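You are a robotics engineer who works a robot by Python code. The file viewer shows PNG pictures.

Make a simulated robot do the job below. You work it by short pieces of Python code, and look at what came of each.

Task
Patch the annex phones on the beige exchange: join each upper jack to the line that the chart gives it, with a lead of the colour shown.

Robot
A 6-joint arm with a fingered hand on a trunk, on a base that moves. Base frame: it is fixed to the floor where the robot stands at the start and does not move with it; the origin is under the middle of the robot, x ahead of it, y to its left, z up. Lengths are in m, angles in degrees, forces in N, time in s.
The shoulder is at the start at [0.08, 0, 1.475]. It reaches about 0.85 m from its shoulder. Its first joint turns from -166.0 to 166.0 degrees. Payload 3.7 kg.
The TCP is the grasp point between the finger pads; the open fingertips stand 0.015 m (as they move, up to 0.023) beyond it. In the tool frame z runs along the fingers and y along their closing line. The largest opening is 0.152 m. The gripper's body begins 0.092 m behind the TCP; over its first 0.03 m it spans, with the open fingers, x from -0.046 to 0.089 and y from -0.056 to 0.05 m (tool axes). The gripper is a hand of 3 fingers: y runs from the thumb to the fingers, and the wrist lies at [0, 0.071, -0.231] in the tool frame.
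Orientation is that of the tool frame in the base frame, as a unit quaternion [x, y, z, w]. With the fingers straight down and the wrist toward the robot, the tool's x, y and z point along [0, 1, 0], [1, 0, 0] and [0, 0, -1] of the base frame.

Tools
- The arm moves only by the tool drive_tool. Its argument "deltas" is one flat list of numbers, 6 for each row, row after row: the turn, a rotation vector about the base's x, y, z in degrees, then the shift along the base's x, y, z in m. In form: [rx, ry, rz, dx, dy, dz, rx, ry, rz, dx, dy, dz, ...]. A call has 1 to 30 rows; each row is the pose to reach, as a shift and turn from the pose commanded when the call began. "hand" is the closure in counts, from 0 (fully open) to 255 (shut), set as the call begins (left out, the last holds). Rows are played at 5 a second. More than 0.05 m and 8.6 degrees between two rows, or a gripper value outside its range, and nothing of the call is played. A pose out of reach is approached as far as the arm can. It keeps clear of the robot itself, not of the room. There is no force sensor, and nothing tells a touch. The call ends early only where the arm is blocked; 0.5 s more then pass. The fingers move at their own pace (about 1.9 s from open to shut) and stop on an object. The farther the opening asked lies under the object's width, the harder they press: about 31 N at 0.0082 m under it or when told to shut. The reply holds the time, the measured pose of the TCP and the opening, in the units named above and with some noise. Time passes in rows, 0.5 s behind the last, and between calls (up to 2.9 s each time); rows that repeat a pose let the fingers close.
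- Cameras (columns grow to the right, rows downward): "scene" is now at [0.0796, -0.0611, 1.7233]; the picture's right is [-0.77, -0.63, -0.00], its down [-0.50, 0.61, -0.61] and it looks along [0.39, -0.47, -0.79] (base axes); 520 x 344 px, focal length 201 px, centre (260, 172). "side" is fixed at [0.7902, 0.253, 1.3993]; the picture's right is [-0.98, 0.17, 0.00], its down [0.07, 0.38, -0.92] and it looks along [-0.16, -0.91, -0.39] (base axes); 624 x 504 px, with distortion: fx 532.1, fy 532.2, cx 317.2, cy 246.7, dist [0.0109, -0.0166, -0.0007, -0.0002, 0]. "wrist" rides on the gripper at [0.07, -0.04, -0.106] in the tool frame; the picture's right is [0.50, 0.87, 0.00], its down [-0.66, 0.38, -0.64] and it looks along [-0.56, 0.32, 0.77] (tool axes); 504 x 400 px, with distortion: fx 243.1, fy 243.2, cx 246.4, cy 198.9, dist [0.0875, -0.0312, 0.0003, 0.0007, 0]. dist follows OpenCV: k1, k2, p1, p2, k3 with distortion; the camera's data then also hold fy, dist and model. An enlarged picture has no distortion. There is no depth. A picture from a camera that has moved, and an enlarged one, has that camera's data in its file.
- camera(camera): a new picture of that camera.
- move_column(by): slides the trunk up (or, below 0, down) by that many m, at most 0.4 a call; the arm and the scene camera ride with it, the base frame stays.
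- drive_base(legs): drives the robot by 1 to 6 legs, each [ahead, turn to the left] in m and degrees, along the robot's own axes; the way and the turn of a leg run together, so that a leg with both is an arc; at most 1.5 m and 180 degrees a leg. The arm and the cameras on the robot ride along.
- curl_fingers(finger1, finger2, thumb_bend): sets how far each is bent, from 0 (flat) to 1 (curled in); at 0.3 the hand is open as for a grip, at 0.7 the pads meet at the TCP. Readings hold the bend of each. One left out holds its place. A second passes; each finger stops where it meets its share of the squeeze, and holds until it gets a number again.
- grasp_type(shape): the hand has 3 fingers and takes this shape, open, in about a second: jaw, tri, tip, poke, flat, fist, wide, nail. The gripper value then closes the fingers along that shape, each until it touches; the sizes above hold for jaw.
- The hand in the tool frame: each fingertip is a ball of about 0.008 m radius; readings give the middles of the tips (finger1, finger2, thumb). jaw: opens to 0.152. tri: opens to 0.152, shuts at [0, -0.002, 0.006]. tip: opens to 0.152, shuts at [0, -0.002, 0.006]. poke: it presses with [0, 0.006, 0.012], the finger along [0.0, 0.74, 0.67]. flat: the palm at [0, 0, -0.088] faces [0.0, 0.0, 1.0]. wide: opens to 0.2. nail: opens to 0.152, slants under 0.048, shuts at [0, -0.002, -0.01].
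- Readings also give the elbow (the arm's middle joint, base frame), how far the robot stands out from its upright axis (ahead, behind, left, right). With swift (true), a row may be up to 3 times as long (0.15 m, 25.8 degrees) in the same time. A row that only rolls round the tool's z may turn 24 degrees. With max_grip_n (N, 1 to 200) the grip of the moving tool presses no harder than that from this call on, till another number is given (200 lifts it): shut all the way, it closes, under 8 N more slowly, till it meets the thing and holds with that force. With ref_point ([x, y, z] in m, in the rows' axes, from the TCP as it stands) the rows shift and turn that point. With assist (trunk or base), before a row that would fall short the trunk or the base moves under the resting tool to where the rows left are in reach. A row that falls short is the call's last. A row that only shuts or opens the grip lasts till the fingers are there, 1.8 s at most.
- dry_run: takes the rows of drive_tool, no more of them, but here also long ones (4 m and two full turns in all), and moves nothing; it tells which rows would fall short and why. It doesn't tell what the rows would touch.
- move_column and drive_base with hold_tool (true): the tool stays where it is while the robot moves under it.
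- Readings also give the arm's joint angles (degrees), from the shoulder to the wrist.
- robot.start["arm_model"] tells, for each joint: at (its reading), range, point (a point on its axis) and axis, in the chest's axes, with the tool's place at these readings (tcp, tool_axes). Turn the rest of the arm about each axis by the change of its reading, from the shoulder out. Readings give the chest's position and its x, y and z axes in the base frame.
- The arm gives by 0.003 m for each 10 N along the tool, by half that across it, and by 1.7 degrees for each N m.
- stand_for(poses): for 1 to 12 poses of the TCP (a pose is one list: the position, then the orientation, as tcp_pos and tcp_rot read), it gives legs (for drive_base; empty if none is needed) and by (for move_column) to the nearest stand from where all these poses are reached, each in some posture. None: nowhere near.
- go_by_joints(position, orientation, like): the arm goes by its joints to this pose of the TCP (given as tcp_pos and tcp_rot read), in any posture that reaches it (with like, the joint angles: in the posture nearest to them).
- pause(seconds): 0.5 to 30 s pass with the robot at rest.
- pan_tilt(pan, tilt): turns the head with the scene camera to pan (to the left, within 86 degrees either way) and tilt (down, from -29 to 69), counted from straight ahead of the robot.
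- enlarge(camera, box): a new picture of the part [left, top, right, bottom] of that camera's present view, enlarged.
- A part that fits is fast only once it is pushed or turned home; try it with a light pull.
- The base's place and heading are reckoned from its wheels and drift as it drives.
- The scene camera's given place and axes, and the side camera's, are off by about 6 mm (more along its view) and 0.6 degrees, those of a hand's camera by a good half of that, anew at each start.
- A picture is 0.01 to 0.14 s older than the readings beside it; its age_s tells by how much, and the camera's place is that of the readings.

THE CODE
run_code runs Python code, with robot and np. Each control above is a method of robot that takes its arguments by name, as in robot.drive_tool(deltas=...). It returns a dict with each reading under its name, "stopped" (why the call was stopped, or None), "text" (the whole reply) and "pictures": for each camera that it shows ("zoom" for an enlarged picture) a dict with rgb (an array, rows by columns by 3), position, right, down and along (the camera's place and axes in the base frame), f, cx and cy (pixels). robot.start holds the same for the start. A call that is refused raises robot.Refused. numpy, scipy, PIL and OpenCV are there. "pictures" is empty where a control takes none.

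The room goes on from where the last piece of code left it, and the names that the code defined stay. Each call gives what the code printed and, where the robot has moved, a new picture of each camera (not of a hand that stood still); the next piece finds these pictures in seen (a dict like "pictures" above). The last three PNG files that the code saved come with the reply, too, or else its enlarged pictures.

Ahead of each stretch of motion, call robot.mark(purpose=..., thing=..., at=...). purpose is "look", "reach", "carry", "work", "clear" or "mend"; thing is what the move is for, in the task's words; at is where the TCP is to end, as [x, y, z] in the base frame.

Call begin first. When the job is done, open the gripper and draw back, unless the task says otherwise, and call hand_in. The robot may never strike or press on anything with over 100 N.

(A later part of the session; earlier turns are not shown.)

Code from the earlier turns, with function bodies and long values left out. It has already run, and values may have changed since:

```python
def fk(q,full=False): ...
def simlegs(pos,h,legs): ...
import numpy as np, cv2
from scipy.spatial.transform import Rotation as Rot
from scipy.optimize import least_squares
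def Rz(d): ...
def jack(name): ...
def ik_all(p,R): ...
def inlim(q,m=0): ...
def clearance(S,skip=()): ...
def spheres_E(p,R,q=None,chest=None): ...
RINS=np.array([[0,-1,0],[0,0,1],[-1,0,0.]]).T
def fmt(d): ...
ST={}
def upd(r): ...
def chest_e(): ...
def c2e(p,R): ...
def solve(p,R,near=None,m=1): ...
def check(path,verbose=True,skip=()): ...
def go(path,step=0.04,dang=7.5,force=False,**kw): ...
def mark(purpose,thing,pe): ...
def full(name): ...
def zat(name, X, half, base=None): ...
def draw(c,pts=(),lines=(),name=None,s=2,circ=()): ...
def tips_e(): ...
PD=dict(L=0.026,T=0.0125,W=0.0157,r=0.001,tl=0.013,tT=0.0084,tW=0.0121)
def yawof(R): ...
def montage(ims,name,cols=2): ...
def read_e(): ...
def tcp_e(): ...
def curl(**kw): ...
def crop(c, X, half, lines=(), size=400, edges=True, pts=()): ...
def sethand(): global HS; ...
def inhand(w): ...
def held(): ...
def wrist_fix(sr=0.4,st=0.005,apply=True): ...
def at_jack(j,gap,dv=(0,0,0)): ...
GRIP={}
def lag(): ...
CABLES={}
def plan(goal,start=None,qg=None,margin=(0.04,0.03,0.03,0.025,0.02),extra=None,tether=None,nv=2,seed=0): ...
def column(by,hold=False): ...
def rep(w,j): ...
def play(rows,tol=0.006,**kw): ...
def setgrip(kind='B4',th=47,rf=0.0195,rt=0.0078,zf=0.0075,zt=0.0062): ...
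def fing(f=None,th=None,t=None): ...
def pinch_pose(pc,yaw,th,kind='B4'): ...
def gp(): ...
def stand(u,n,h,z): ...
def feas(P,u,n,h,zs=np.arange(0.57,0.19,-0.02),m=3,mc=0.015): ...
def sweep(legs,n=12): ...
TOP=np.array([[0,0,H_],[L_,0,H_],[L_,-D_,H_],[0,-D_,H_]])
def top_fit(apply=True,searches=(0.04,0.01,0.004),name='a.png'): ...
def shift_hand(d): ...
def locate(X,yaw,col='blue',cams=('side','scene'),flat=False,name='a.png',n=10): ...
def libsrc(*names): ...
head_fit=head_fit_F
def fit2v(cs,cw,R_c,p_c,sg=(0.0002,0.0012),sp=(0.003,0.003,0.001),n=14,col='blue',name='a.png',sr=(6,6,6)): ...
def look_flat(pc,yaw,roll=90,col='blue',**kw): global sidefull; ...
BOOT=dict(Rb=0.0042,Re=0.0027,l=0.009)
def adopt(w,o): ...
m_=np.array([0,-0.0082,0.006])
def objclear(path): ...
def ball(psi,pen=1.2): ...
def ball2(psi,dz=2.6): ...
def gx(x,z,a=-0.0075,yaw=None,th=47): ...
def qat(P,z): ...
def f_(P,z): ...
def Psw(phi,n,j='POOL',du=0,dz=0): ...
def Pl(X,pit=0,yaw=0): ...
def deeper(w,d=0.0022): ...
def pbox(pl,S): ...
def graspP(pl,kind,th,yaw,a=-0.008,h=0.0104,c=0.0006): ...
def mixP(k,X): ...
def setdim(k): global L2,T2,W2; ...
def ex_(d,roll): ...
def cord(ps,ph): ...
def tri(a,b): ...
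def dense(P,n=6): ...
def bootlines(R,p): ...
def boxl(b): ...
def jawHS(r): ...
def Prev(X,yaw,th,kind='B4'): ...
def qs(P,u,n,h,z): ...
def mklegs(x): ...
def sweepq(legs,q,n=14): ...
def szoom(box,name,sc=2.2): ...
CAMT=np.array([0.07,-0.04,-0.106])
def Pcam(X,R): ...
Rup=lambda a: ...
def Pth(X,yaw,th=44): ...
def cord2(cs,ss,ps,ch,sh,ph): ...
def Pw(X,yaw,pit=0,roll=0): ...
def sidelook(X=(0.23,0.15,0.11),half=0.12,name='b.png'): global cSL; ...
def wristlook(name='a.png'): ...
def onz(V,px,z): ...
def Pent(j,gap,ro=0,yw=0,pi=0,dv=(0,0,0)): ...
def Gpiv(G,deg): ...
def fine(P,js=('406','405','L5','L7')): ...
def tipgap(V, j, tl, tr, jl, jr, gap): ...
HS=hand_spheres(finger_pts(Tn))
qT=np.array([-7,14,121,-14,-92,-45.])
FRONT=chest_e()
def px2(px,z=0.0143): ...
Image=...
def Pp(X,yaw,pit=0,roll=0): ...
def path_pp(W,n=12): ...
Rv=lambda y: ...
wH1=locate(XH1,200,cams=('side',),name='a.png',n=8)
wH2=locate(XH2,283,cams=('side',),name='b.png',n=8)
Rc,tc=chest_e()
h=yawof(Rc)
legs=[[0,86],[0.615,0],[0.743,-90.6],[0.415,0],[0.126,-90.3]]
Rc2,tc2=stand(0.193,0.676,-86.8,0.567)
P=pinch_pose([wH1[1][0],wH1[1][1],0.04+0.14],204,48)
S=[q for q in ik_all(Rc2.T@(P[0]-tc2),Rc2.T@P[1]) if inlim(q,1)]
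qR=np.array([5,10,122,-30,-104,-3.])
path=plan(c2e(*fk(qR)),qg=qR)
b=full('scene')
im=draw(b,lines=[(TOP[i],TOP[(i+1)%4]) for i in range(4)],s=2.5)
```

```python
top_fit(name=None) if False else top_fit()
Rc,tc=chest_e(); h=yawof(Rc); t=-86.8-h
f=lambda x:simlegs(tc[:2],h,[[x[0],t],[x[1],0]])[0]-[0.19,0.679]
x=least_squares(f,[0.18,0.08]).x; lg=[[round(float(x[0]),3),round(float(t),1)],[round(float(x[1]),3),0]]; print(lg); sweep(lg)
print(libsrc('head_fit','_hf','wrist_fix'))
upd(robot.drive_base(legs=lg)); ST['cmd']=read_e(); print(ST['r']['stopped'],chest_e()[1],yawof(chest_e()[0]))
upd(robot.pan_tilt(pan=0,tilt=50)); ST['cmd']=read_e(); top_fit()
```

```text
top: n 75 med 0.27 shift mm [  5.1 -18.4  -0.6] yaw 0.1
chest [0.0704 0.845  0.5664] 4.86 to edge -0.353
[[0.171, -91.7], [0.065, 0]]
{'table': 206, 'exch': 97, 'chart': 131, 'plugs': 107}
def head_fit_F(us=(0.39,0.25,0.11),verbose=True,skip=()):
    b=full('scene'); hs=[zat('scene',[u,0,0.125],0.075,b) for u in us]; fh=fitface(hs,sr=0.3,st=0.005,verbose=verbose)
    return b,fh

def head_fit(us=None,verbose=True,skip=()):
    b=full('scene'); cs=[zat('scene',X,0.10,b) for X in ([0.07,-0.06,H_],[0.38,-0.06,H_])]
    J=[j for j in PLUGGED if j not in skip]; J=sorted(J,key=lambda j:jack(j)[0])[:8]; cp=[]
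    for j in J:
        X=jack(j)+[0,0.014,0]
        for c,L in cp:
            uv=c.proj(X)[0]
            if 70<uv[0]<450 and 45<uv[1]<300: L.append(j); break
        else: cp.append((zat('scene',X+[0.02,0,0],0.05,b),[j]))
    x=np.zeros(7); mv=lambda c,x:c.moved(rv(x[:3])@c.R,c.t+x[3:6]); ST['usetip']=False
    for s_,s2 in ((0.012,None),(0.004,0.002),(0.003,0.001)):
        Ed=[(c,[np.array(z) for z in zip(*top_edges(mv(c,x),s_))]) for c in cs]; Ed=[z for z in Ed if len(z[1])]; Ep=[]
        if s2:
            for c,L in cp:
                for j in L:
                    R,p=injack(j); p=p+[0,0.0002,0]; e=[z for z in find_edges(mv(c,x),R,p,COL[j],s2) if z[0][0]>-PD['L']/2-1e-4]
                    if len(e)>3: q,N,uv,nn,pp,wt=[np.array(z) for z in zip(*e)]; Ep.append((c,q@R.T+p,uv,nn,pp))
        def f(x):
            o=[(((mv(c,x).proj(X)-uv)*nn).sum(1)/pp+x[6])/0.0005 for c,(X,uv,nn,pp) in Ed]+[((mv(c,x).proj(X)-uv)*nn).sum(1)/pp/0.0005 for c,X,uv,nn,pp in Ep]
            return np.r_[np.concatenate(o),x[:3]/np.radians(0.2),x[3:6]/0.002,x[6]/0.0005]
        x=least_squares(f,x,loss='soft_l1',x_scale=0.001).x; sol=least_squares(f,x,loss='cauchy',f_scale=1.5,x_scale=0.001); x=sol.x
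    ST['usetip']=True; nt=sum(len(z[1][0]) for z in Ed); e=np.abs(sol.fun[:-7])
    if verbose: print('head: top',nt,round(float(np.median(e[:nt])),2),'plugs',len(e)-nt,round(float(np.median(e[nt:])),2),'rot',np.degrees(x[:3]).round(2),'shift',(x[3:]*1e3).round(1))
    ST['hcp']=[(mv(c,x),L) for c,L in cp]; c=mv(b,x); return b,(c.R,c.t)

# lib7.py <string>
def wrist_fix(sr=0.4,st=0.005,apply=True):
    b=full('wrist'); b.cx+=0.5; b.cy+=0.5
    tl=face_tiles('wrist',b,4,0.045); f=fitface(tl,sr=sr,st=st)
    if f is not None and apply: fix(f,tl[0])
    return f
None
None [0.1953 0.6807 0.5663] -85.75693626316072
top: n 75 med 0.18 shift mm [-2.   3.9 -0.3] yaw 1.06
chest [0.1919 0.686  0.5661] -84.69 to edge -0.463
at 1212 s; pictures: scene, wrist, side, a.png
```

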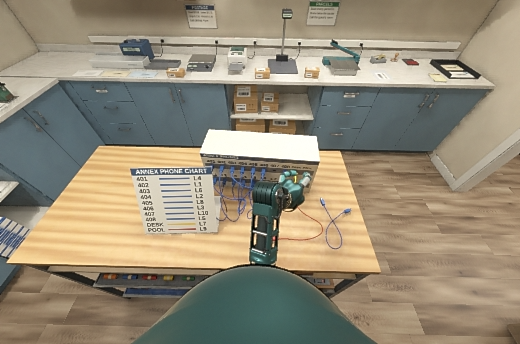

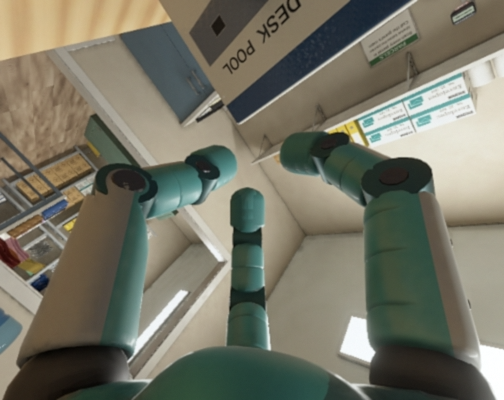

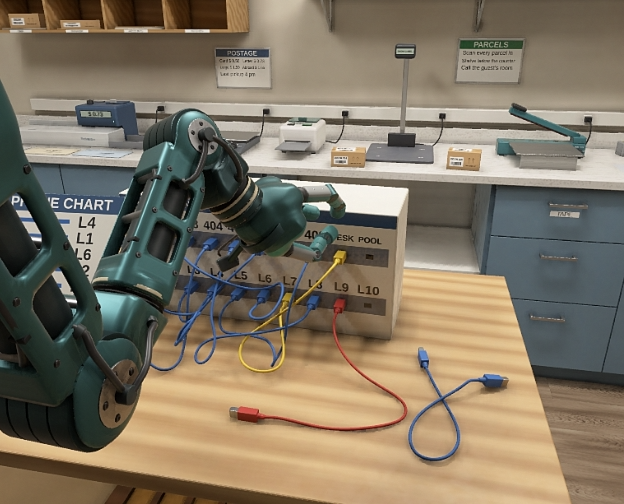

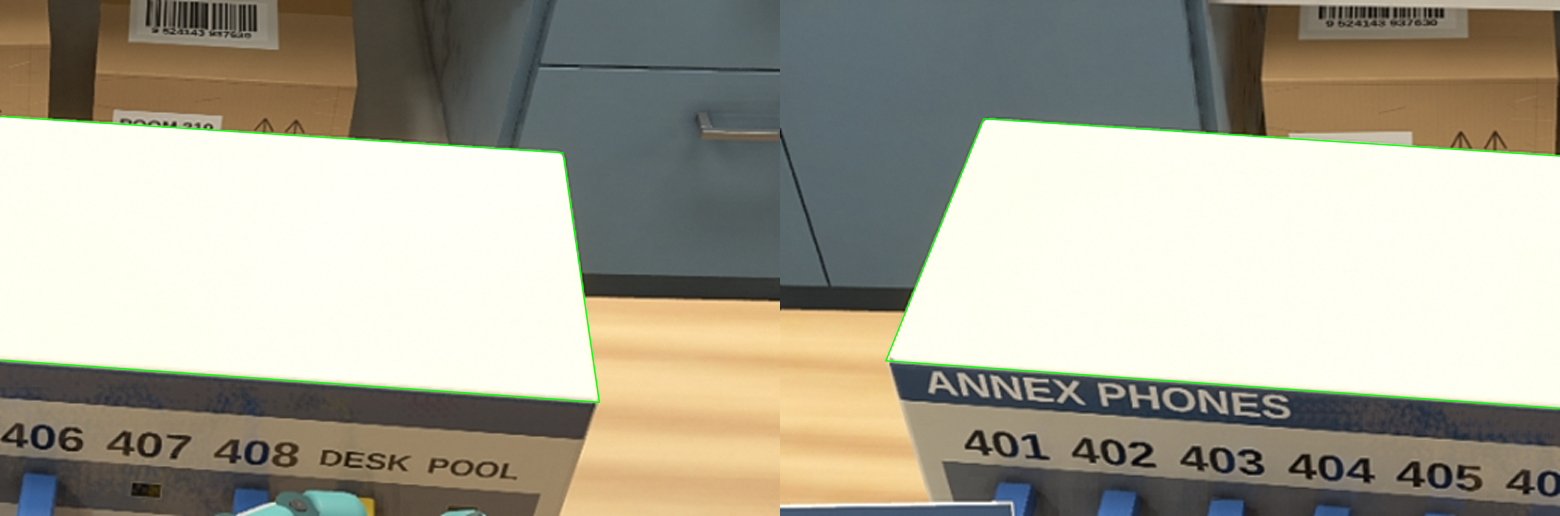

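```python
b,fh=head_fit(); print((fh[1]-b.t)*1e3,Rot.from_matrix(fh[0]@b.R.T).as_rotvec(degrees=True)); hb=b.moved(*fh); sidefull=full('side')
wH1=locate(wH1[1],208,name='a.png',n=6); wH2=locate(wH2[1],284,name='b.png',n=6)
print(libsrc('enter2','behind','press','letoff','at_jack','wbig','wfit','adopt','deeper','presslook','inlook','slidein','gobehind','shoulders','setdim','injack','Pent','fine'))
```

```text
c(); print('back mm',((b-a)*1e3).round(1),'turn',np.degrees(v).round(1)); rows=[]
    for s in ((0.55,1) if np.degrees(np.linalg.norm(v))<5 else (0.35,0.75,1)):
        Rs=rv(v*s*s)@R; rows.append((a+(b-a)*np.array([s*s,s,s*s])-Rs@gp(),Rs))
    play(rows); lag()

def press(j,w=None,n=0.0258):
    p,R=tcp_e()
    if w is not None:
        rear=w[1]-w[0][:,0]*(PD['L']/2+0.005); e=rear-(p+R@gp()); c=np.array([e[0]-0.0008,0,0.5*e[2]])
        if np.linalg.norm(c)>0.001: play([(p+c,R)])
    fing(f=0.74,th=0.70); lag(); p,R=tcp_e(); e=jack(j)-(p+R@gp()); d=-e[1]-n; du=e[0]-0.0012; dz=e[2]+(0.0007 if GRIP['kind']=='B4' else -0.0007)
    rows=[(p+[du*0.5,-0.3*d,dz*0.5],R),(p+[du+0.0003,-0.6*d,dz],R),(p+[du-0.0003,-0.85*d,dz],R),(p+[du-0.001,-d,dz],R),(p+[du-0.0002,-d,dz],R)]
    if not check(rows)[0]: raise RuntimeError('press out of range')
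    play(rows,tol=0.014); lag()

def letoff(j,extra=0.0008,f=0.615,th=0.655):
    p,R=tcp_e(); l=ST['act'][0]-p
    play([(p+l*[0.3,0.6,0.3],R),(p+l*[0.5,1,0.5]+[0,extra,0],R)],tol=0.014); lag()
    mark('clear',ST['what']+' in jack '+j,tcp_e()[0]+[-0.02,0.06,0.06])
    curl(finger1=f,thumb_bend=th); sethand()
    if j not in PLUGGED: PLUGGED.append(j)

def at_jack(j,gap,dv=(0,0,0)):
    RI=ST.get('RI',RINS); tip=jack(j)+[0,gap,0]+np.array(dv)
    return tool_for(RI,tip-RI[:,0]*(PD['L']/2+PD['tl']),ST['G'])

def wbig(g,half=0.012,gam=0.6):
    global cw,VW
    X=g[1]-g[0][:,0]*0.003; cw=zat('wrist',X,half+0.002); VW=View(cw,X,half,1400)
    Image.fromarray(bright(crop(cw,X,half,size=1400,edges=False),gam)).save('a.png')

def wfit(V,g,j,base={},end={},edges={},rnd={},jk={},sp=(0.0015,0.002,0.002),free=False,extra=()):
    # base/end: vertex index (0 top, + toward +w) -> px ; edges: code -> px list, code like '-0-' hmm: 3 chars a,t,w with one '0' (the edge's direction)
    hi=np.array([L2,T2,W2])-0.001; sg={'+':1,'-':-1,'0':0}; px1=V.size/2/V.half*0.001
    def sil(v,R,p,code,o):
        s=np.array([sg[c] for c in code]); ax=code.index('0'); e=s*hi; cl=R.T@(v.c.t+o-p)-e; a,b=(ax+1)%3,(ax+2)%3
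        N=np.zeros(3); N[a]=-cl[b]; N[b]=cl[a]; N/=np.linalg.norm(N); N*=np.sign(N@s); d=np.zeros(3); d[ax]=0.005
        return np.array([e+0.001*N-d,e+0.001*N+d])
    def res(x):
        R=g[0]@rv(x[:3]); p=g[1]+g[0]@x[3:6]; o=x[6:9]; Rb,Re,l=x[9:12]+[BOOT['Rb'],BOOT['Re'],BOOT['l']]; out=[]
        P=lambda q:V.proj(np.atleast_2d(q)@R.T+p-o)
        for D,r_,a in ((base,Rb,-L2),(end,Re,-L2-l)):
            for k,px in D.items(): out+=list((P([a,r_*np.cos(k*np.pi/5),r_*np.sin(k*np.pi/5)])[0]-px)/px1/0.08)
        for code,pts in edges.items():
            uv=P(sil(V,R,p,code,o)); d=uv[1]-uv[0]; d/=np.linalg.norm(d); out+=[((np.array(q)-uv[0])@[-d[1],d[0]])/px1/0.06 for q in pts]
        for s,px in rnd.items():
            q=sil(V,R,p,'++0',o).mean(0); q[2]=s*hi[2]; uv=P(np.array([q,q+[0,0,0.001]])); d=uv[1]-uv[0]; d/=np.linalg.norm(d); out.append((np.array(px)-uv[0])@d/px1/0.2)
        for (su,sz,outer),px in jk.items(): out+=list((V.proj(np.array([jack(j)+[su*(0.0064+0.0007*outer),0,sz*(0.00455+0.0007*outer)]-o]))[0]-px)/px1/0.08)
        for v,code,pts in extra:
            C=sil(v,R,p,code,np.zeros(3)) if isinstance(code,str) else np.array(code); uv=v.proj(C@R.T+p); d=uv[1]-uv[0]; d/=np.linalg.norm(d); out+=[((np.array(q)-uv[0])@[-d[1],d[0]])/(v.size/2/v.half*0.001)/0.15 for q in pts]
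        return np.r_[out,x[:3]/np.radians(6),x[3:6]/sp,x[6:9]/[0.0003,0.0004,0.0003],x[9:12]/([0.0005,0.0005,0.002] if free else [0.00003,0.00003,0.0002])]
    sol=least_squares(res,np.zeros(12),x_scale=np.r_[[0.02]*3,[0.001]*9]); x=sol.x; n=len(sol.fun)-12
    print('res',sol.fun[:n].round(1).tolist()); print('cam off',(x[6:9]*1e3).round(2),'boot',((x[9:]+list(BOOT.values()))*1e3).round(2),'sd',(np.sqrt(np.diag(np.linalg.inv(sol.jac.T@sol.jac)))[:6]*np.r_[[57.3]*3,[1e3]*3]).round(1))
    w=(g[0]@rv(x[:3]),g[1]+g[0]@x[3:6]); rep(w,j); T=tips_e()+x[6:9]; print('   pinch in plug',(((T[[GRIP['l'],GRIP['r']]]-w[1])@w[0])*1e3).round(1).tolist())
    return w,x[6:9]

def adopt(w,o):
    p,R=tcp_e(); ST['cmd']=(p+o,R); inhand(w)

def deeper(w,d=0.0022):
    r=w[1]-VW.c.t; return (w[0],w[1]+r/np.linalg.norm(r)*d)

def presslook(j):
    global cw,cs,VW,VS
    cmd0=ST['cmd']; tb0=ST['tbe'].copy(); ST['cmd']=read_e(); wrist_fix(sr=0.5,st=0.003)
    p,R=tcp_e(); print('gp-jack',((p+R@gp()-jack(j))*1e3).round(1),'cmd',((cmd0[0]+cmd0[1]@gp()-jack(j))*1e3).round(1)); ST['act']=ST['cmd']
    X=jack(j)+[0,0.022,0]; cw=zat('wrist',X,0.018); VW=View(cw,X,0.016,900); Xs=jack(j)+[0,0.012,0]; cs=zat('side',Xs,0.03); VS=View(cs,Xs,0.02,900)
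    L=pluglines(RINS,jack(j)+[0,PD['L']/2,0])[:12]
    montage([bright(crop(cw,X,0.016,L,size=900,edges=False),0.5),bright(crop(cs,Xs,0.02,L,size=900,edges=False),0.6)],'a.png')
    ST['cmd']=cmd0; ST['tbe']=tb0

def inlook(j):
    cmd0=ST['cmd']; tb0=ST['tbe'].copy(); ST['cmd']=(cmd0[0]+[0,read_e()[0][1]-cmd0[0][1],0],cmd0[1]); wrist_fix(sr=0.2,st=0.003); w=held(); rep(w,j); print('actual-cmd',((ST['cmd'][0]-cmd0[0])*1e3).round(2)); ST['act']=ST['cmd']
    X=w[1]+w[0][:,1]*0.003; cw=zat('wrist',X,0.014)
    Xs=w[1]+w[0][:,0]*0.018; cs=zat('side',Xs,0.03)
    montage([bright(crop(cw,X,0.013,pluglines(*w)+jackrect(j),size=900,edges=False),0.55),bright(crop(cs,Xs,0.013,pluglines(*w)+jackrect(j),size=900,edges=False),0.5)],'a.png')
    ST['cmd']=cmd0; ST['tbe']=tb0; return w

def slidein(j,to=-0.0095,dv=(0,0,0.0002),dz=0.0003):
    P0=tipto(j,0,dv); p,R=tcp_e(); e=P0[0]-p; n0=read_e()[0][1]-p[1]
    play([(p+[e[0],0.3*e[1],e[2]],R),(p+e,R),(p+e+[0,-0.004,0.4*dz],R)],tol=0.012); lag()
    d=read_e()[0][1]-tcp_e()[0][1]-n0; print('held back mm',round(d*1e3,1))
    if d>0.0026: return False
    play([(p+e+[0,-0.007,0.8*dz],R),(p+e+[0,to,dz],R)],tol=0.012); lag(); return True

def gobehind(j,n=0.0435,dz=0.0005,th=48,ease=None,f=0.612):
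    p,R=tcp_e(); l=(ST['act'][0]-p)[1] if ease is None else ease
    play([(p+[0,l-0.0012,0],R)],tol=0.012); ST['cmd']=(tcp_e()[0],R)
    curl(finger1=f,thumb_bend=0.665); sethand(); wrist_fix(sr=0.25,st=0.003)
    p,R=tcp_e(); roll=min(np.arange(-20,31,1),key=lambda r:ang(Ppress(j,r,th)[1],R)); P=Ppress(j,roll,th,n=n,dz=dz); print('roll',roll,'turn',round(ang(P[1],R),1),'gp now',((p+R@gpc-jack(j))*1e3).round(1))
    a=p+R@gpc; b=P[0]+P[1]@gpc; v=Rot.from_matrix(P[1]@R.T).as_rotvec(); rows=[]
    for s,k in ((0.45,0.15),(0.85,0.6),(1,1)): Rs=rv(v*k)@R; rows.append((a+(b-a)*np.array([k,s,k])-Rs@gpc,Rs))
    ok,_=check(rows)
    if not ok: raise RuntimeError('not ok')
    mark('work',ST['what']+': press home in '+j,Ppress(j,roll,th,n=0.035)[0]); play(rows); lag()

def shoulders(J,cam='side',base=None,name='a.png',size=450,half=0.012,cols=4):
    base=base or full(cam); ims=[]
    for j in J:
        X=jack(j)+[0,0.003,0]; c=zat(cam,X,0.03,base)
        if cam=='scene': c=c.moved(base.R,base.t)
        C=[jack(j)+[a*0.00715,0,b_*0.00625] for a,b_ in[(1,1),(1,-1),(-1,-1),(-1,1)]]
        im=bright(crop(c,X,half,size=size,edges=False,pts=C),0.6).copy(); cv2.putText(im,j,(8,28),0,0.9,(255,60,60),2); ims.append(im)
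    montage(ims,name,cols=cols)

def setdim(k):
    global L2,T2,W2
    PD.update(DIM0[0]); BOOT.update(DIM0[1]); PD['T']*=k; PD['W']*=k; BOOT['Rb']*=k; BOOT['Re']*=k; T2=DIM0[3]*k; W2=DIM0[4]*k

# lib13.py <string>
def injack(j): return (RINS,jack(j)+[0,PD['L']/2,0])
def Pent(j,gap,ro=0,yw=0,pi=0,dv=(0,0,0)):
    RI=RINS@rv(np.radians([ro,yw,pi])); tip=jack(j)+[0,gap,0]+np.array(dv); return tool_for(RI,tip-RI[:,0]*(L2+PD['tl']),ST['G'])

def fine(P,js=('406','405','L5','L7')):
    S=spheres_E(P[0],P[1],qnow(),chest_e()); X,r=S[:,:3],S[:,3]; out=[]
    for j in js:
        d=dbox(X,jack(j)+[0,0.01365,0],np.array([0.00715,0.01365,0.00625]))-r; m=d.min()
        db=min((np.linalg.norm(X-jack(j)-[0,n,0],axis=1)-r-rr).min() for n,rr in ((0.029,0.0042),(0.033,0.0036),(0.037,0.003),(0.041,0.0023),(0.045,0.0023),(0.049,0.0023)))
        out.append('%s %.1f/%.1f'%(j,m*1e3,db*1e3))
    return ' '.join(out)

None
at 1212 s; pictures: a.png, b.png
```

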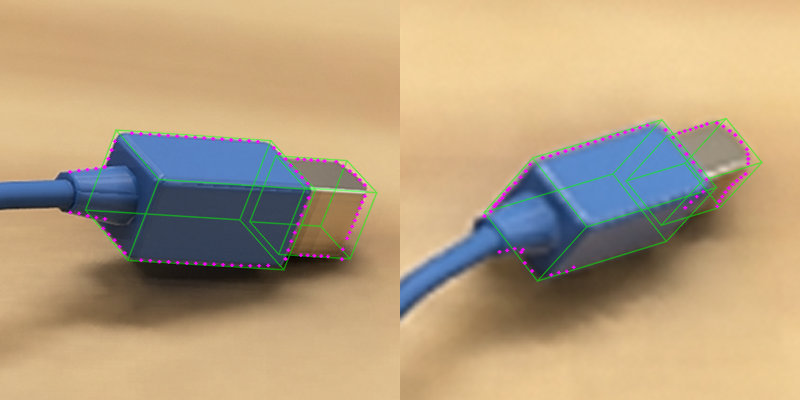

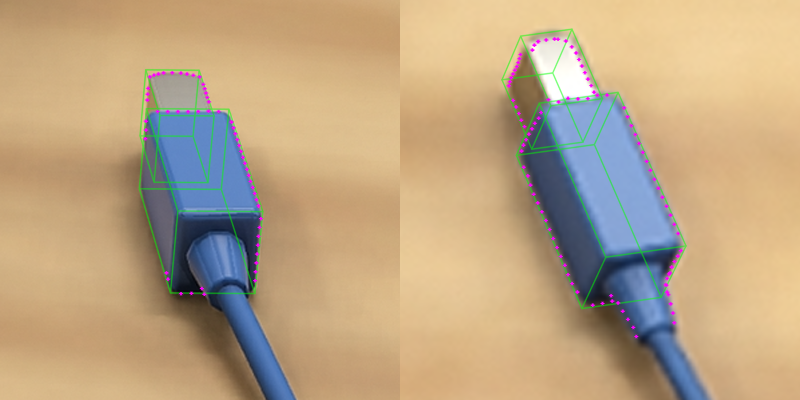

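```python
print((fh[1]-b.t)*1e3,Rot.from_matrix(fh[0]@b.R.T).as_rotvec(degrees=True))
for w in (wH1,wH2): print(w[1],round(yawof(w[0]),1),Rot.from_matrix(Rz(yawof(w[0])).T@w[0]).as_rotvec(degrees=True).round(1))
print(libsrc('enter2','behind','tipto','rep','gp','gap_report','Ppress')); print(RINS,ST.get('RI'),BOOT,CABLES.keys())
Rc,tc=chest_e(); hh=yawof(Rc)
print([(y,th,feas(pinch_pose([wH1[1][0],wH1[1][1],0.0115],y,th),tc[0],tc[1],hh)) for y in (202,208) for th in (48,54,60)])
```

```text
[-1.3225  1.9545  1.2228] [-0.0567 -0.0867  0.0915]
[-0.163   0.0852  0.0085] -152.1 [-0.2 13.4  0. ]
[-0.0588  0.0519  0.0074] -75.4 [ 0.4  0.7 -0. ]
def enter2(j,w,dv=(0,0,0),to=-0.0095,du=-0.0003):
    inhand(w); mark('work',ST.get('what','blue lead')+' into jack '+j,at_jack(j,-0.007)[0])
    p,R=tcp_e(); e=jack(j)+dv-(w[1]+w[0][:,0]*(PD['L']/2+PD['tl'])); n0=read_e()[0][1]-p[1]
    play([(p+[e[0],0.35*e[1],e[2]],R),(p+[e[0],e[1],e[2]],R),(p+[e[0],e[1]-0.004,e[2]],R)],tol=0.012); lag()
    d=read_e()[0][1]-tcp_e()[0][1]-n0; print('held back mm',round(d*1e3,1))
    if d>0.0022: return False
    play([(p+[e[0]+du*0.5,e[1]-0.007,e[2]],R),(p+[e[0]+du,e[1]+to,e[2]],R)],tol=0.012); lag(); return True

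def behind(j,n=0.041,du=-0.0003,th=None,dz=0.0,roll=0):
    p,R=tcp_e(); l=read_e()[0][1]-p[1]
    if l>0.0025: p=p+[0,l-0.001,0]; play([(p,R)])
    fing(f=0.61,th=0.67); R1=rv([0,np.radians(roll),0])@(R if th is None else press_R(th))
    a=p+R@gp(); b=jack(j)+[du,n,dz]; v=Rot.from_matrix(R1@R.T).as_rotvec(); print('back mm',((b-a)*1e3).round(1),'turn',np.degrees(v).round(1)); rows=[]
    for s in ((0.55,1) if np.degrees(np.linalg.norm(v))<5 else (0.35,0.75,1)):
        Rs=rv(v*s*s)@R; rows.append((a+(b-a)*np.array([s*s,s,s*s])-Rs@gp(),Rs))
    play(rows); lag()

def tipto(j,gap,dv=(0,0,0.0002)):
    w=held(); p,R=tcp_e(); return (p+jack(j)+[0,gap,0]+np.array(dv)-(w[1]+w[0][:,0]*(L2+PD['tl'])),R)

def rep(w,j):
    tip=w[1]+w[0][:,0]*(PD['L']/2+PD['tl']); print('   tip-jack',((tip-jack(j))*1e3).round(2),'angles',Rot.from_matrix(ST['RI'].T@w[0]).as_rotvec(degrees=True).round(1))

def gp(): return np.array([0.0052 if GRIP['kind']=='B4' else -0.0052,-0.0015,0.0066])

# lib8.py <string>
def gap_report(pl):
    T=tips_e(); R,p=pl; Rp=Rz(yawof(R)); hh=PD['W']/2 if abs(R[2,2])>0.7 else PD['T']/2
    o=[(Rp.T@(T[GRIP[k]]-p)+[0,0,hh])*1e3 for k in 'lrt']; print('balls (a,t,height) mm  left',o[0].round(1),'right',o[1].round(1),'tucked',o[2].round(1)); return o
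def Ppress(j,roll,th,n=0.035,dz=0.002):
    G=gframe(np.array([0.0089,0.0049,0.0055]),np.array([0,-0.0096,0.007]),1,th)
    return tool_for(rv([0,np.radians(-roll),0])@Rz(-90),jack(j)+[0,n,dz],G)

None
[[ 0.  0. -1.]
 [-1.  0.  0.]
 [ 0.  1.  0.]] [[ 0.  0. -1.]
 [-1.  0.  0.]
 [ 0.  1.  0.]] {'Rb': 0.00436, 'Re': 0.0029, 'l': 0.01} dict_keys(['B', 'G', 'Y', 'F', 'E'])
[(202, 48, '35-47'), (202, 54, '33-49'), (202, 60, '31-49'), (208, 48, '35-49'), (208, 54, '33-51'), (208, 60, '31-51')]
at 1212 s; pictures: none, as the robot has not moved
```

```python
setgrip('B4',48); yH=205; Rp=wH1[0]; pl=wH1
def tgtp(w,yaw,th,c=0.0011,a=-0.008,hz=0.0018,half=None):
    Rt=pinch_pose([0,0,0],yaw,th)[1]; return (w[1]+w[0]@[a,-((half or PD['T']/2)+0.0073+c),hz]-Rt@m_,Rt)
Pk=tgtp(wH1,yH,61); Gsave=ST['G']; ST['G']=(Pk[1].T@wH1[0],Pk[1].T@(wH1[1]-Pk[0]))
fz=np.arange(0.57,0.19,-0.01)
print('pick',feas(Pk,tc[0],tc[1],hh,fz),'hover',feas((Pk[0]+[0,0,0.027],Pk[1]),tc[0],tc[1],hh,fz),fmt(clearance(spheres_E(*Pk,None,chest_e()))))
for gap in (0.05,0.002,-0.0095):
    P=at_jack('L10',gap); print(gap,feas(P,tc[0],tc[1],hh,fz),fmt(clearance(spheres_E(*P,None,chest_e()))),fine(P,('L9',)),P[1][:,2].round(2))
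P=at_jack('L10',0.002); P=(jack('L10')+[0,0.0258,0]-P[1]@gp(),P[1]); print('press',feas(P,tc[0],tc[1],hh,fz))
for z in (0.30,0.32,0.34):
    Rs,ts=stand(tc[0],tc[1],hh,z)
    for nm,PP in (('pick',Pk),('L10',at_jack('L10',0.002)),('press',P)):
        S=[q for q in ik_all(Rs.T@(PP[0]-ts),Rs.T@PP[1]) if inlim(q,-3)]
        print(z,nm,[(q.round().tolist(),round(1e3*clearance(spheres_E(*PP,q,(Rs,ts))[len(HS):])['table'])) for q in S])
ST['G']=Gsave
```

```text
pick 31-51 hover 32-54 {'table': -12, 'exch': 106, 'chart': 379, 'plugs': 103}
0.05 35-54 {'table': 8, 'exch': 71, 'chart': 308, 'plugs': 53} L9 61.1/48.9 [ 0.27 -0.96  0.01]
0.002 37-50 {'table': 8, 'exch': 23, 'chart': 309, 'plugs': 29} L9 31.3/35.4 [ 0.27 -0.96  0.01]
-0.0095 37-49 {'table': 8, 'exch': 11, 'chart': 311, 'plugs': 28} L9 29.4/34.2 [ 0.27 -0.96  0.01]
press 37-50
0.3 pick [([26.0, 43.0, 78.0, -43.0, -111.0, -8.0], 11)]
0.3 L10 [([43.0, 30.0, 85.0, 64.0, -96.0, -12.0], -22)]
0.3 press [([42.0, 31.0, 84.0, 63.0, -95.0, -11.0], -22)]
0.32 pick [([26.0, 41.0, 76.0, -42.0, -108.0, -6.0], 26)]
0.32 L10 [([43.0, 29.0, 83.0, 63.0, -94.0, -16.0], -11)]
0.32 press [([42.0, 30.0, 82.0, 63.0, -94.0, -15.0], -11)]
0.34 pick [([26.0, 40.0, 74.0, -41.0, -106.0, -3.0], 41)]
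0.34 L10 [([43.0, 28.0, 79.0, 63.0, -93.0, -19.0], 0)]
0.34 press [([42.0, 29.0, 79.0, 63.0, -92.0, -18.0], 1)]
at 1212 s; pictures: none, as the robot has not moved
```

```python
for th in (35,40):
    Pk=tgtp(wH1,yH,th); ST['G']=(Pk[1].T@wH1[0],Pk[1].T@(wH1[1]-Pk[0]))
    print('TH',th,'pick',feas(Pk,tc[0],tc[1],hh,fz),'hover',feas((Pk[0]+[0,0,0.027],Pk[1]),tc[0],tc[1],hh,fz),fmt(clearance(spheres_E(*Pk,None,chest_e()))))
    for gap in (0.05,0.002,-0.0095):
        P=at_jack('L10',gap); print(gap,feas(P,tc[0],tc[1],hh,fz),fmt(clearance(spheres_E(*P,None,chest_e()))),fine(P,('L9',)),P[1][:,2].round(2))
    P=at_jack('L10',0.002); P=(jack('L10')+[0,0.0258,0]-P[1]@gp(),P[1]); print('press',feas(P,tc[0],tc[1],hh,fz))
    for z in (0.28,0.31,0.34):
        Rs,ts=stand(tc[0],tc[1],hh,z)
        for nm,PP in (('L10',at_jack('L10',0.002)),('press',P)):
            S=[q for q in ik_all(Rs.T@(PP[0]-ts),Rs.T@PP[1]) if inlim(q,-3)]
            print(z,nm,[(q.round().tolist(),round(1e3*clearance(spheres_E(*PP,q,(Rs,ts))[len(HS):])['table'])) for q in S])
ST['G']=Gsave
```

```text
TH 35 pick 38-44 hover 41-47 {'table': 1, 'exch': 98, 'chart': 430, 'plugs': 138}
0.05 37-39 {'table': 8, 'exch': 62, 'chart': 362, 'plugs': 55} L9 62.8/50.6 [ 0.66 -0.75  0.03]
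0.002 29-32 {'table': 8, 'exch': 14, 'chart': 367, 'plugs': 30} L9 32.4/36.4 [ 0.66 -0.75  0.03]
-0.0095 27-30 {'table': 8, 'exch': 3, 'chart': 368, 'plugs': 30} L9 30.6/35.4 [ 0.66 -0.75  0.03]
press 28-31
0.28 L10 [([45.0, 54.0, 41.0, 65.0, -112.0, -42.0], 22)]
0.28 press [([44.0, 56.0, 38.0, 65.0, -111.0, -42.0], 28)]
0.31 L10 [([45.0, 55.0, 31.0, 62.0, -109.0, -50.0], 22)]
0.31 press [([44.0, 58.0, 27.0, 62.0, -107.0, -51.0], 28)]
0.34 L10 []
0.34 press []
TH 40 pick 38-47 hover 40-50 {'table': 1, 'exch': 97, 'chart': 427, 'plugs': 127}
0.05 35-43 {'table': 8, 'exch': 64, 'chart': 357, 'plugs': 55} L9 62.6/50.2 [ 0.6  -0.8   0.02]
0.002 30-37 {'table': 8, 'exch': 16, 'chart': 359, 'plugs': 30} L9 32.1/36.1 [ 0.6  -0.8   0.02]
-0.0095 29-35 {'table': 8, 'exch': 4, 'chart': 360, 'plugs': 30} L9 30.4/35.2 [ 0.6  -0.8   0.02]
press 29-36
0.28 L10 [([45.0, 48.0, 55.0, 67.0, -111.0, -33.0], 5)]
0.28 press [([44.0, 49.0, 53.0, 67.0, -110.0, -33.0], 12)]
0.31 L10 [([45.0, 47.0, 48.0, 65.0, -108.0, -39.0], 22)]
0.31 press [([44.0, 49.0, 46.0, 65.0, -107.0, -39.0], 29)]
0.34 L10 [([45.0, 48.0, 40.0, 63.0, -105.0, -46.0], 22)]
0.34 press [([44.0, 50.0, 38.0, 63.0, -104.0, -46.0], 29)]
at 1212 s; pictures: none, as the robot has not moved
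```

```python
TH1=38; Pk=tgtp(wH1,yH,TH1); Ph=(Pk[0]+[0,0,0.028]+Rz(yH)@[-0.004,0,0],Pk[1]); D=0.135
print(feas(Pk,tc[0],tc[1],hh,fz),feas(Ph,tc[0],tc[1],hh,fz))
path=plan((Ph[0]+[0,0,D],Ph[1])); ok,_=check(path)
if ok:
    mark('reach',ST['what'],Pk[0]); go(path); curl(finger1=0.608,finger2=0.668,thumb_bend=0.70); sethand(); column(-D); lag()
    w,off=look_flat(wH1[1],208,roll=0,sr=(4,14,5),sp=(0.002,0.002,0.001)); print(chest_e()[1])
```

```text
38-46 41-50
plan len 0.26 clear(table,exch,chart,plugs,cables) [164.  62. 225.  82.  89.] mid [169.  62. 252.  82.  89.] tcp lo [-0.16  0.09  0.18] hi [0.09 0.12 0.25]
ok qmin [   5.   11.   47.  -32. -113.   -6.] qmax [  32.   53.  120.  -26. -104.   -2.] end [  32.   53.   47.  -26. -108.   -6.] jump 1.4 {'table': 164, 'exch': 62, 'chart': 227, 'plugs': 82}
ok qmin [   5.   11.   47.  -32. -113.   -6.] qmax [  32.   53.  120.  -26. -104.   -2.] end [  32.   53.   47.  -26. -108.   -6.] jump 1.4 {'table': 164, 'exch': 62, 'chart': 227, 'plugs': 82}
lag mm [-1.7 -0.6  0.4] rot [ 0.  -0.   0.2] tips [[0.0239, 0.0137, 0.0071], [-0.0135, 0.0079, 0.0062], [0.0006, -0.0076, 0.0057]]
score 82.5 [-0.1626  0.0886  0.0109] yaw -151.6 tilt [-1.3 13.6  0.2] off [[0.0, 0.1, -0.2], [-0.2, -4.2, 0.9]]
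tips (a,t,z) [[-7.4, 24.5, 40.3], [9.3, -6.7, 53.9], [-7.5, -7.1, 41.3]]
[0.1917 0.6865 0.434 ]
at 1217 s; pictures: scene, wrist, side, a.png
```

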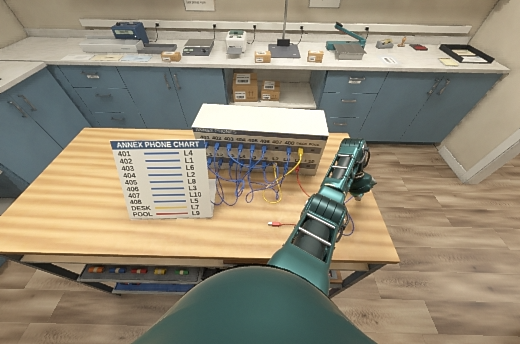

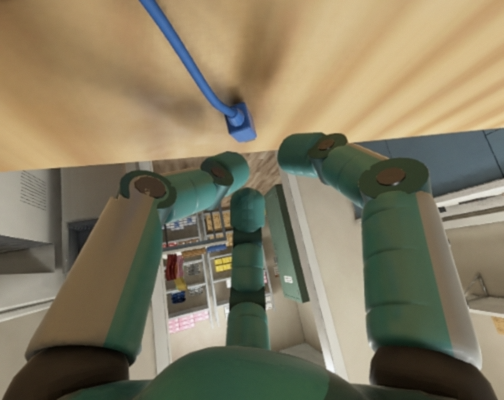

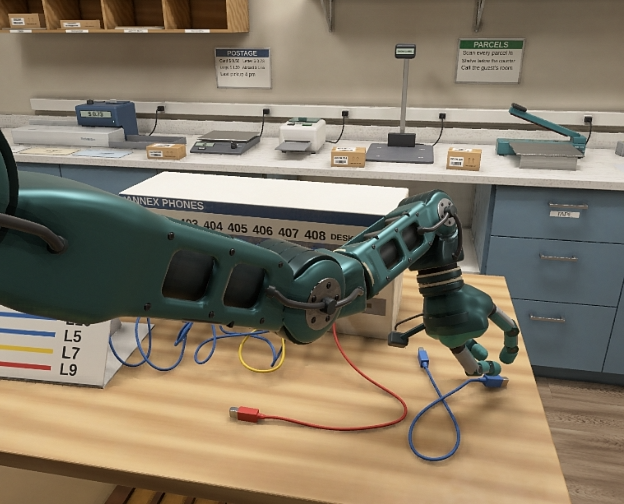

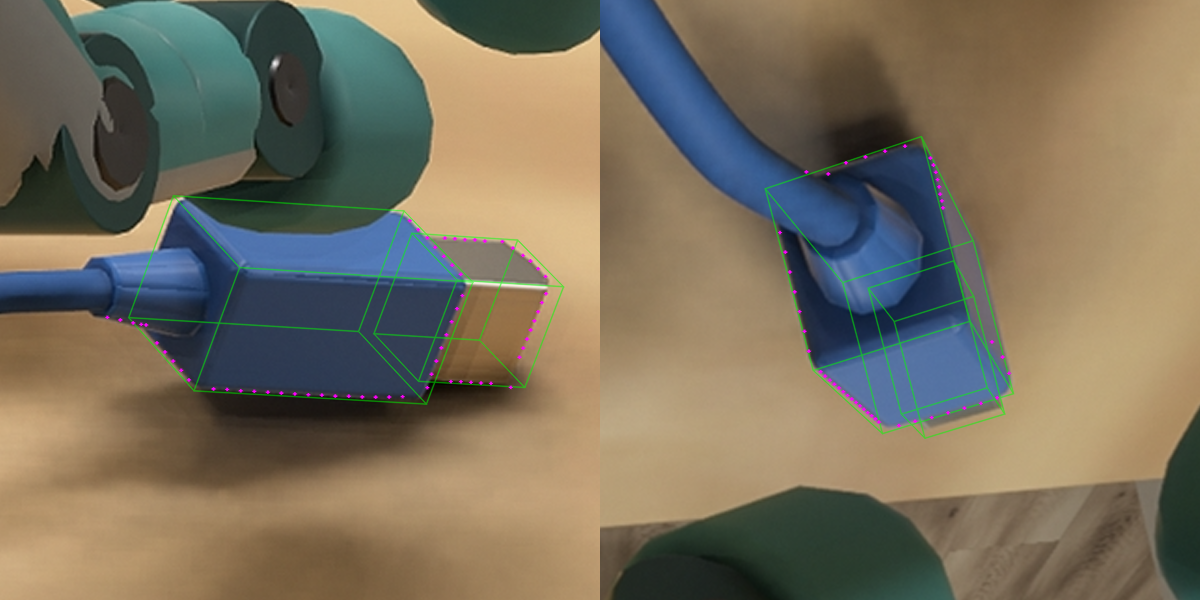

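```python
shift_hand(off); wH1=w; pl=w
Pa=tgtp(w,yH,TH1,c=0.0022,hz=0.0012); Pk=tgtp(w,yH,TH1,c=0.0007,hz=0.0012); p,R=tcp_e(); d=Pa[0]-p; print(d*1e3)
rows=[(p+d*[0.7,0.7,0.15],Pa[1]),(p+d*[1,1,0.5],Pa[1]),(p+d*[1,1,0.85],Pa[1]),Pa,Pk]
ok,_=check(rows)
if ok:
    play(rows); lag(); fing(f=0.74,th=0.70); T=np.array(ST['r']['fingertips']); ap=1e3*np.linalg.norm(T[0]-T[2]); print(ST['r']['bend'],T.tolist(),round(ap,1))
    mid=tips_e()[[0,2]].mean(0); inhand((w[0],w[1]+w[0][:,1]*((mid-w[1])@w[0][:,1])))
    g=held(); w2,off2=fit2v(zat('side',g[1],0.03),zat('wrist',g[1],0.03),g[0],g[1],sr=(6,8,8),sp=(0.0015,0.0015,0.0015))
```

```text
[ -3.6716   6.8826 -26.8028]
ok qmin [  32.   52.   42.  -26. -107.   -6.] qmax [  32.   52.   47.  -25. -103.   -4.] end [  32.   52.   42.  -25. -103.   -4.] jump 2.2 {'table': 6, 'exch': 72, 'chart': 339, 'plugs': 119}
lag mm [0.5 0.8 0. ] rot [ 0.1 -0.1  0.2] tips [[0.0239, 0.0137, 0.0071], [-0.0135, 0.0079, 0.0062], [0.0006, -0.0076, 0.0057]]
[0.64, 0.66, 0.7] [[0.0154, 0.0093, 0.0082], [-0.0135, 0.0079, 0.0062], [-0.0002, -0.0094, 0.007]] 24.4
score 46.4 [-0.1649  0.0914  0.0111] yaw -158.2 tilt [-1.1 12.1  0.1] off [[0.0, 0.0, -0.0], [0.5, 0.3, 0.6]]
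tips (a,t,z) [[-7.3, 11.8, 14.7], [9.0, -8.5, 27.7], [-7.2, -12.6, 13.6]]
at 1219 s; pictures: scene, wrist, side, a.png
```

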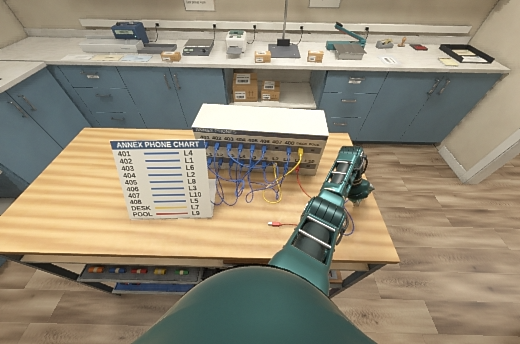

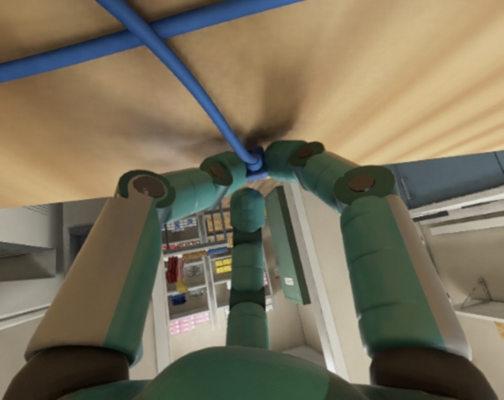

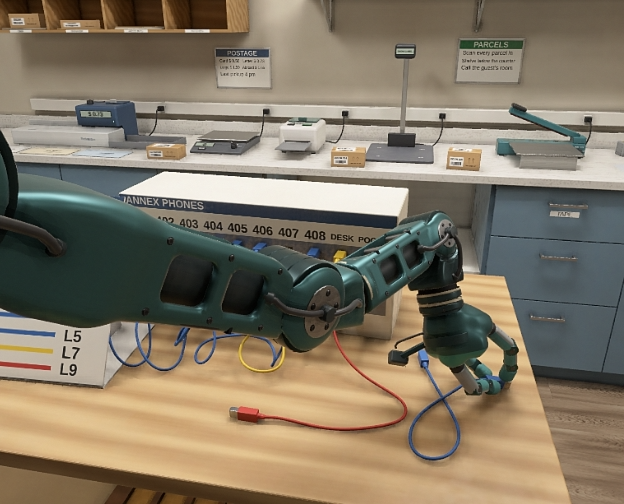

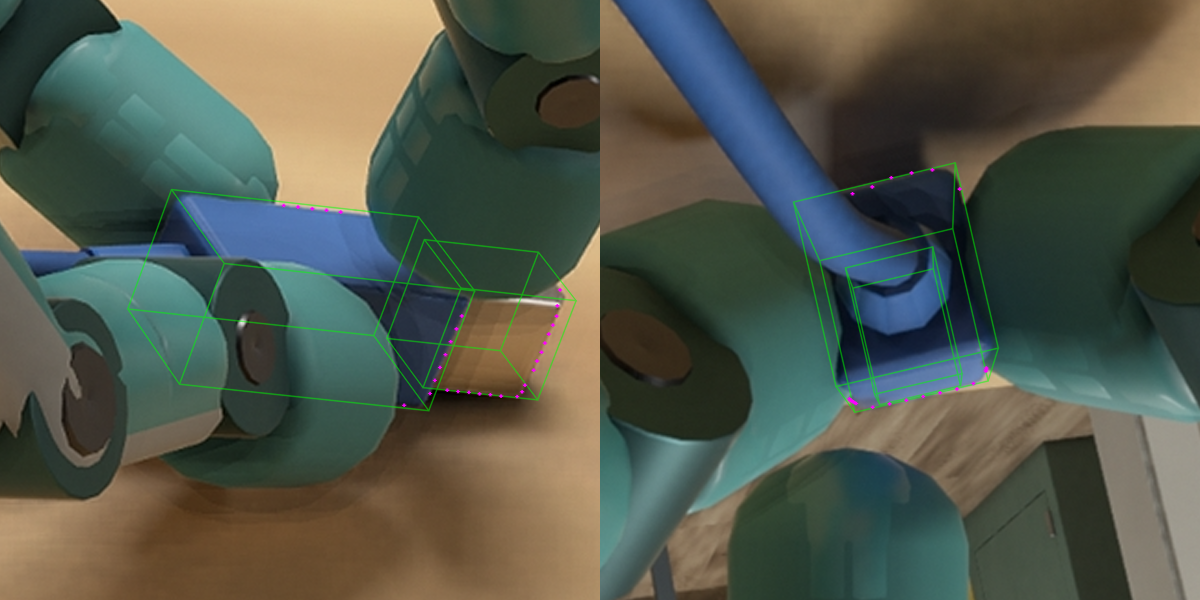

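```python
adopt(w2,off2)
red=np.array([[0.0876,0.04,0.0625],[0.085,0.065,0.055],[0.07,0.095,0.035],[0.04,0.13,0.014],[0.0,0.165,0.003],[-0.037,0.2,0.002],[-0.02,0.235,0.002],[0.04,0.26,0.002],[0.12,0.25,0.004]])
def dens(P,n=6): P=np.array(P,float); return np.concatenate([np.linspace(P[i],P[i+1],n,endpoint=False) for i in range(len(P)-1)]+[P[-1:]])
print('red px',sidefull.proj(red).round().tolist())
for gap in (0.03,0.015,0.002,-0.0095):
    P=at_jack('L10',gap); S=spheres_E(*P,None,chest_e()); dr=np.linalg.norm(S[:,None,:3]-dens(red)[None],axis=2)-S[:,3:4]; i,k=np.unravel_index(dr.argmin(),dr.shape)
    d2=np.linalg.norm(S[:,:3]-wH2[1],axis=1)-S[:,3]
    print(gap,feas(P,tc[0],tc[1],hh,fz),fmt(clearance(S)),'red',round(dr.min()*1e3),S[i].round(3),'H2',round(d2.min()*1e3),'lowest',S[(S[:,2]-S[:,3]).argmin()].round(3))
print(CAMT, (at_jack('L10',0.002)[0]+np.atleast_2d(CAMT)[:,:3]@at_jack('L10',0.002)[1].T).round(3))
```

```text
red px [[336.0, 314.0], [334.0, 325.0], [339.0, 347.0], [353.0, 374.0], [375.0, 399.0], [398.0, 420.0], [382.0, 436.0], [333.0, 441.0], [277.0, 424.0]]
0.03   .   {'table': 5, 'exch': 43, 'chart': 365, 'plugs': 40} red 6 [0.031 0.113 0.019 0.012] H2 35 lowest [-0.034  0.171  0.025  0.02 ]
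0.015   .   {'table': 5, 'exch': 28, 'chart': 365, 'plugs': 33} red 16 [0.031 0.098 0.019 0.012] H2 31 lowest [-0.034  0.156  0.025  0.02 ]
0.002   .   {'table': 5, 'exch': 15, 'chart': 366, 'plugs': 31} red 24 [-0.017  0.131  0.021  0.016] H2 27 lowest [-0.034  0.143  0.025  0.02 ]
-0.0095   .   {'table': 5, 'exch': 4, 'chart': 367, 'plugs': 31} red 31 [-0.017  0.119  0.021  0.016] H2 24 lowest [-0.034  0.131  0.025  0.02 ]
[ 0.07  -0.04  -0.106] [[0.023 0.171 0.063]]
at 1219 s; pictures: none, as the robot has not moved
```

```python
def qinfo(PP,z):
    Rs,ts=stand(tc[0],tc[1],hh,z); S=[q for q in ik_all(Rs.T@(PP[0]-ts),Rs.T@PP[1]) if inlim(q,-6)]
    return [(q.round().astype(int).tolist(),round(1e3*clearance(spheres_E(*PP,q,(Rs,ts))[len(HS):])['table'])) for q in S]
print(Rot.from_matrix(GRIP['G'][0].T@ST['G'][0]).as_rotvec(degrees=True).round(1))
for a in ((0,0,0),(0,0,-2),(0,0,2),(-3,0,0),(3,0,0),(0,2,0),(0,-2,0)):
    P=Pent('L10',0.002,*a); print(a,'hand table',round(1e3*clearance(spheres_E(*P,None,chest_e()))['table']),[(z,qinfo(P,z)) for z in (0.30,0.33,0.36)])
```

```text
[-0.5  2.2 -3.1]
(0, 0, 0) hand table 5 [(0.3, [([46, 51, 41, 66, -108, -49], 13)]), (0.33, [([46, 53, 29, 64, -104, -58], 13)]), (0.36, [])]
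(0, 0, -2) hand table 9 [(0.3, [([45, 51, 43, 66, -109, -46], 18)]), (0.33, [([45, 53, 32, 63, -105, -54], 18)]), (0.36, [])]
(0, 0, 2) hand table 0 [(0.3, [([46, 51, 40, 67, -106, -52], 7)]), (0.33, [([46, 54, 26, 64, -102, -61], 7)]), (0.36, [])]
(-3, 0, 0) hand table 8 [(0.3, [([45, 50, 45, 64, -108, -48], 20)]), (0.33, [([45, 52, 35, 62, -104, -55], 20)]), (0.36, [])]
(3, 0, 0) hand table 1 [(0.3, [([46, 51, 37, 68, -107, -50], 6)]), (0.33, [([46, 56, 20, 65, -102, -62], 6)]), (0.36, [])]
(0, 2, 0) hand table 5 [(0.3, [([46, 55, 33, 65, -108, -54], 13)]), (0.33, []), (0.36, [])]
(0, -2, 0) hand table 5 [(0.3, [([45, 48, 48, 67, -107, -45], 13)]), (0.33, [([45, 49, 39, 65, -104, -52], 13)]), (0.36, [([45, 54, 21, 63, -98, -64], 13)])]
at 1219 s; pictures: none, as the robot has not moved
```

```python
ANG=(-1,-0.5,-1.5); D=chest_e()[1][2]-0.315
Pg=Pent('L10',0.014,*ANG); print(qinfo(Pg,0.315))
p,R=tcp_e(); P1=(p+[0.003,0.002,0.035],R)
path=[P1]+plan((Pg[0]+[0,0,D],Pg[1]),start=P1,margin=(0.05,0.03,0.03,0.025,0.02))
X=np.array([P[0]+P[1]@ST['G'][1] for P in path]); print(X[::8].round(3).tolist()); print([round(yawof(P[1]@ST['G'][0])) for P in path[::8]])
ok,_=check(path)
if ok:
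    mark('carry',ST['what']+' to jack L10',at_jack('L10',0.002)[0]); go(path,step=0.03,dang=6); lag()
```

```text
[([46, 47, 47, 65, -109, -46], 19)]
plan len 0.25 clear(table,exch,chart,plugs,cables) [ 41.  27. 336.  34.  42.] mid [ 69.  38. 357.  70.  78.] tcp lo [-0.16  0.05  0.06] hi [0.03 0.1  0.18]
[[-0.162, 0.093, 0.046], [-0.149, 0.069, 0.067], [-0.131, 0.05, 0.084], [-0.109, 0.04, 0.095], [-0.082, 0.039, 0.103], [-0.054, 0.042, 0.115], [-0.027, 0.045, 0.133], [-0.0, 0.046, 0.152], [0.026, 0.043, 0.172]]
[-158, -152, -143, -132, -120, -109, -101, -96, -92]
ok qmin [  32.   47.   48.  -26. -114.  -46.] qmax [  49.   56.   55.   65. -110.   -8.] end [  47.   47.   48.   65. -110.  -46.] jump 9.0 {'table': 41, 'exch': 27, 'chart': 336, 'plugs': 34}
ok qmin [  32.   47.   48.  -26. -114.  -46.] qmax [  49.   56.   55.   65. -110.   -8.] end [  47.   47.   48.   65. -110.  -46.] jump 9.0 {'table': 41, 'exch': 27, 'chart': 336, 'plugs': 34}
lag mm [ 1.  -0.5 -0.1] rot [-0.  -0.1 -0.3] tips [[0.0178, 0.0102, 0.0093], [-0.0135, 0.0079, 0.0062], [-0.0003, -0.0057, 0.0053]]
at 1224 s; pictures: scene, wrist, side
```

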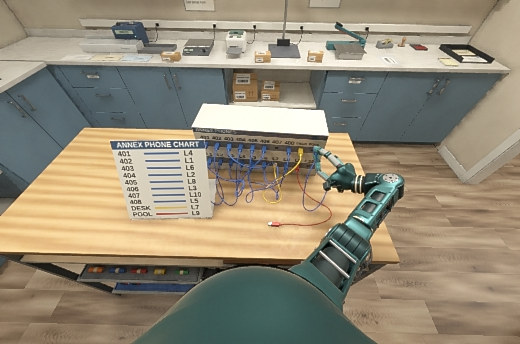

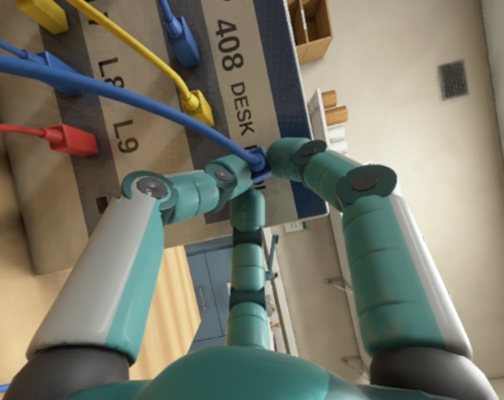

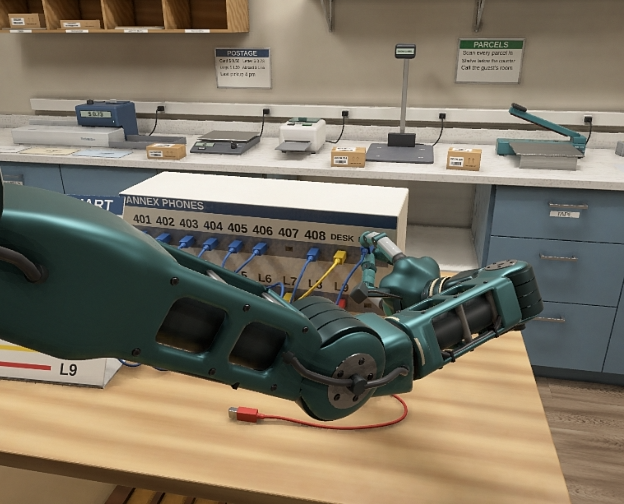

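```python
wrist_fix(sr=0.4,st=0.004); rep(held(),'L10')
hb=full('scene'); cz=zat('scene',[0.0,0.13,0.06],0.17,hb); cs=zat('side',[0.03,0.1,0.12],0.11)
Pg=Pent('L10',0.014,*ANG); S=spheres_E(*Pg,solve(Pg[0]+[0,0,D],Pg[1]),(chest_e()[0],chest_e()[1]-[0,0,D])); low=S[(S[:,2]-S[:,3])<0.02]; print(low.round(3).tolist())
ST['lastE']=[]; montage([crop(cz,np.array([0.0,0.13,0.06]),0.17,[],size=800,pts=low[:,:3]*[1,1,0]),crop(cs,np.array([0.03,0.1,0.12]),0.11,[],size=800)],'a.png')
```

```text
face: n 8 inl 8 med 0.13 rot [ 0.11 -0.16 -0.23] shift mm [-0.5  -1.47 -0.26]
   tip-jack [ -1.17  12.46 119.  ] angles [-0.8 -0.7 -1.6]
[[-0.004, 0.132, 0.025, 0.012], [0.005, 0.124, 0.024, 0.012], [0.013, 0.115, 0.023, 0.012], [0.022, 0.107, 0.022, 0.012], [0.031, 0.098, 0.022, 0.012], [0.031, 0.098, 0.022, 0.01], [0.034, 0.088, 0.027, 0.01], [-0.016, 0.144, 0.025, 0.016], [-0.033, 0.156, 0.03, 0.02], [-0.043, 0.141, 0.049, 0.03], [-0.073, 0.165, 0.055, 0.038], [-0.094, 0.176, 0.064, 0.045]]
at 1224 s; pictures: a.png
```

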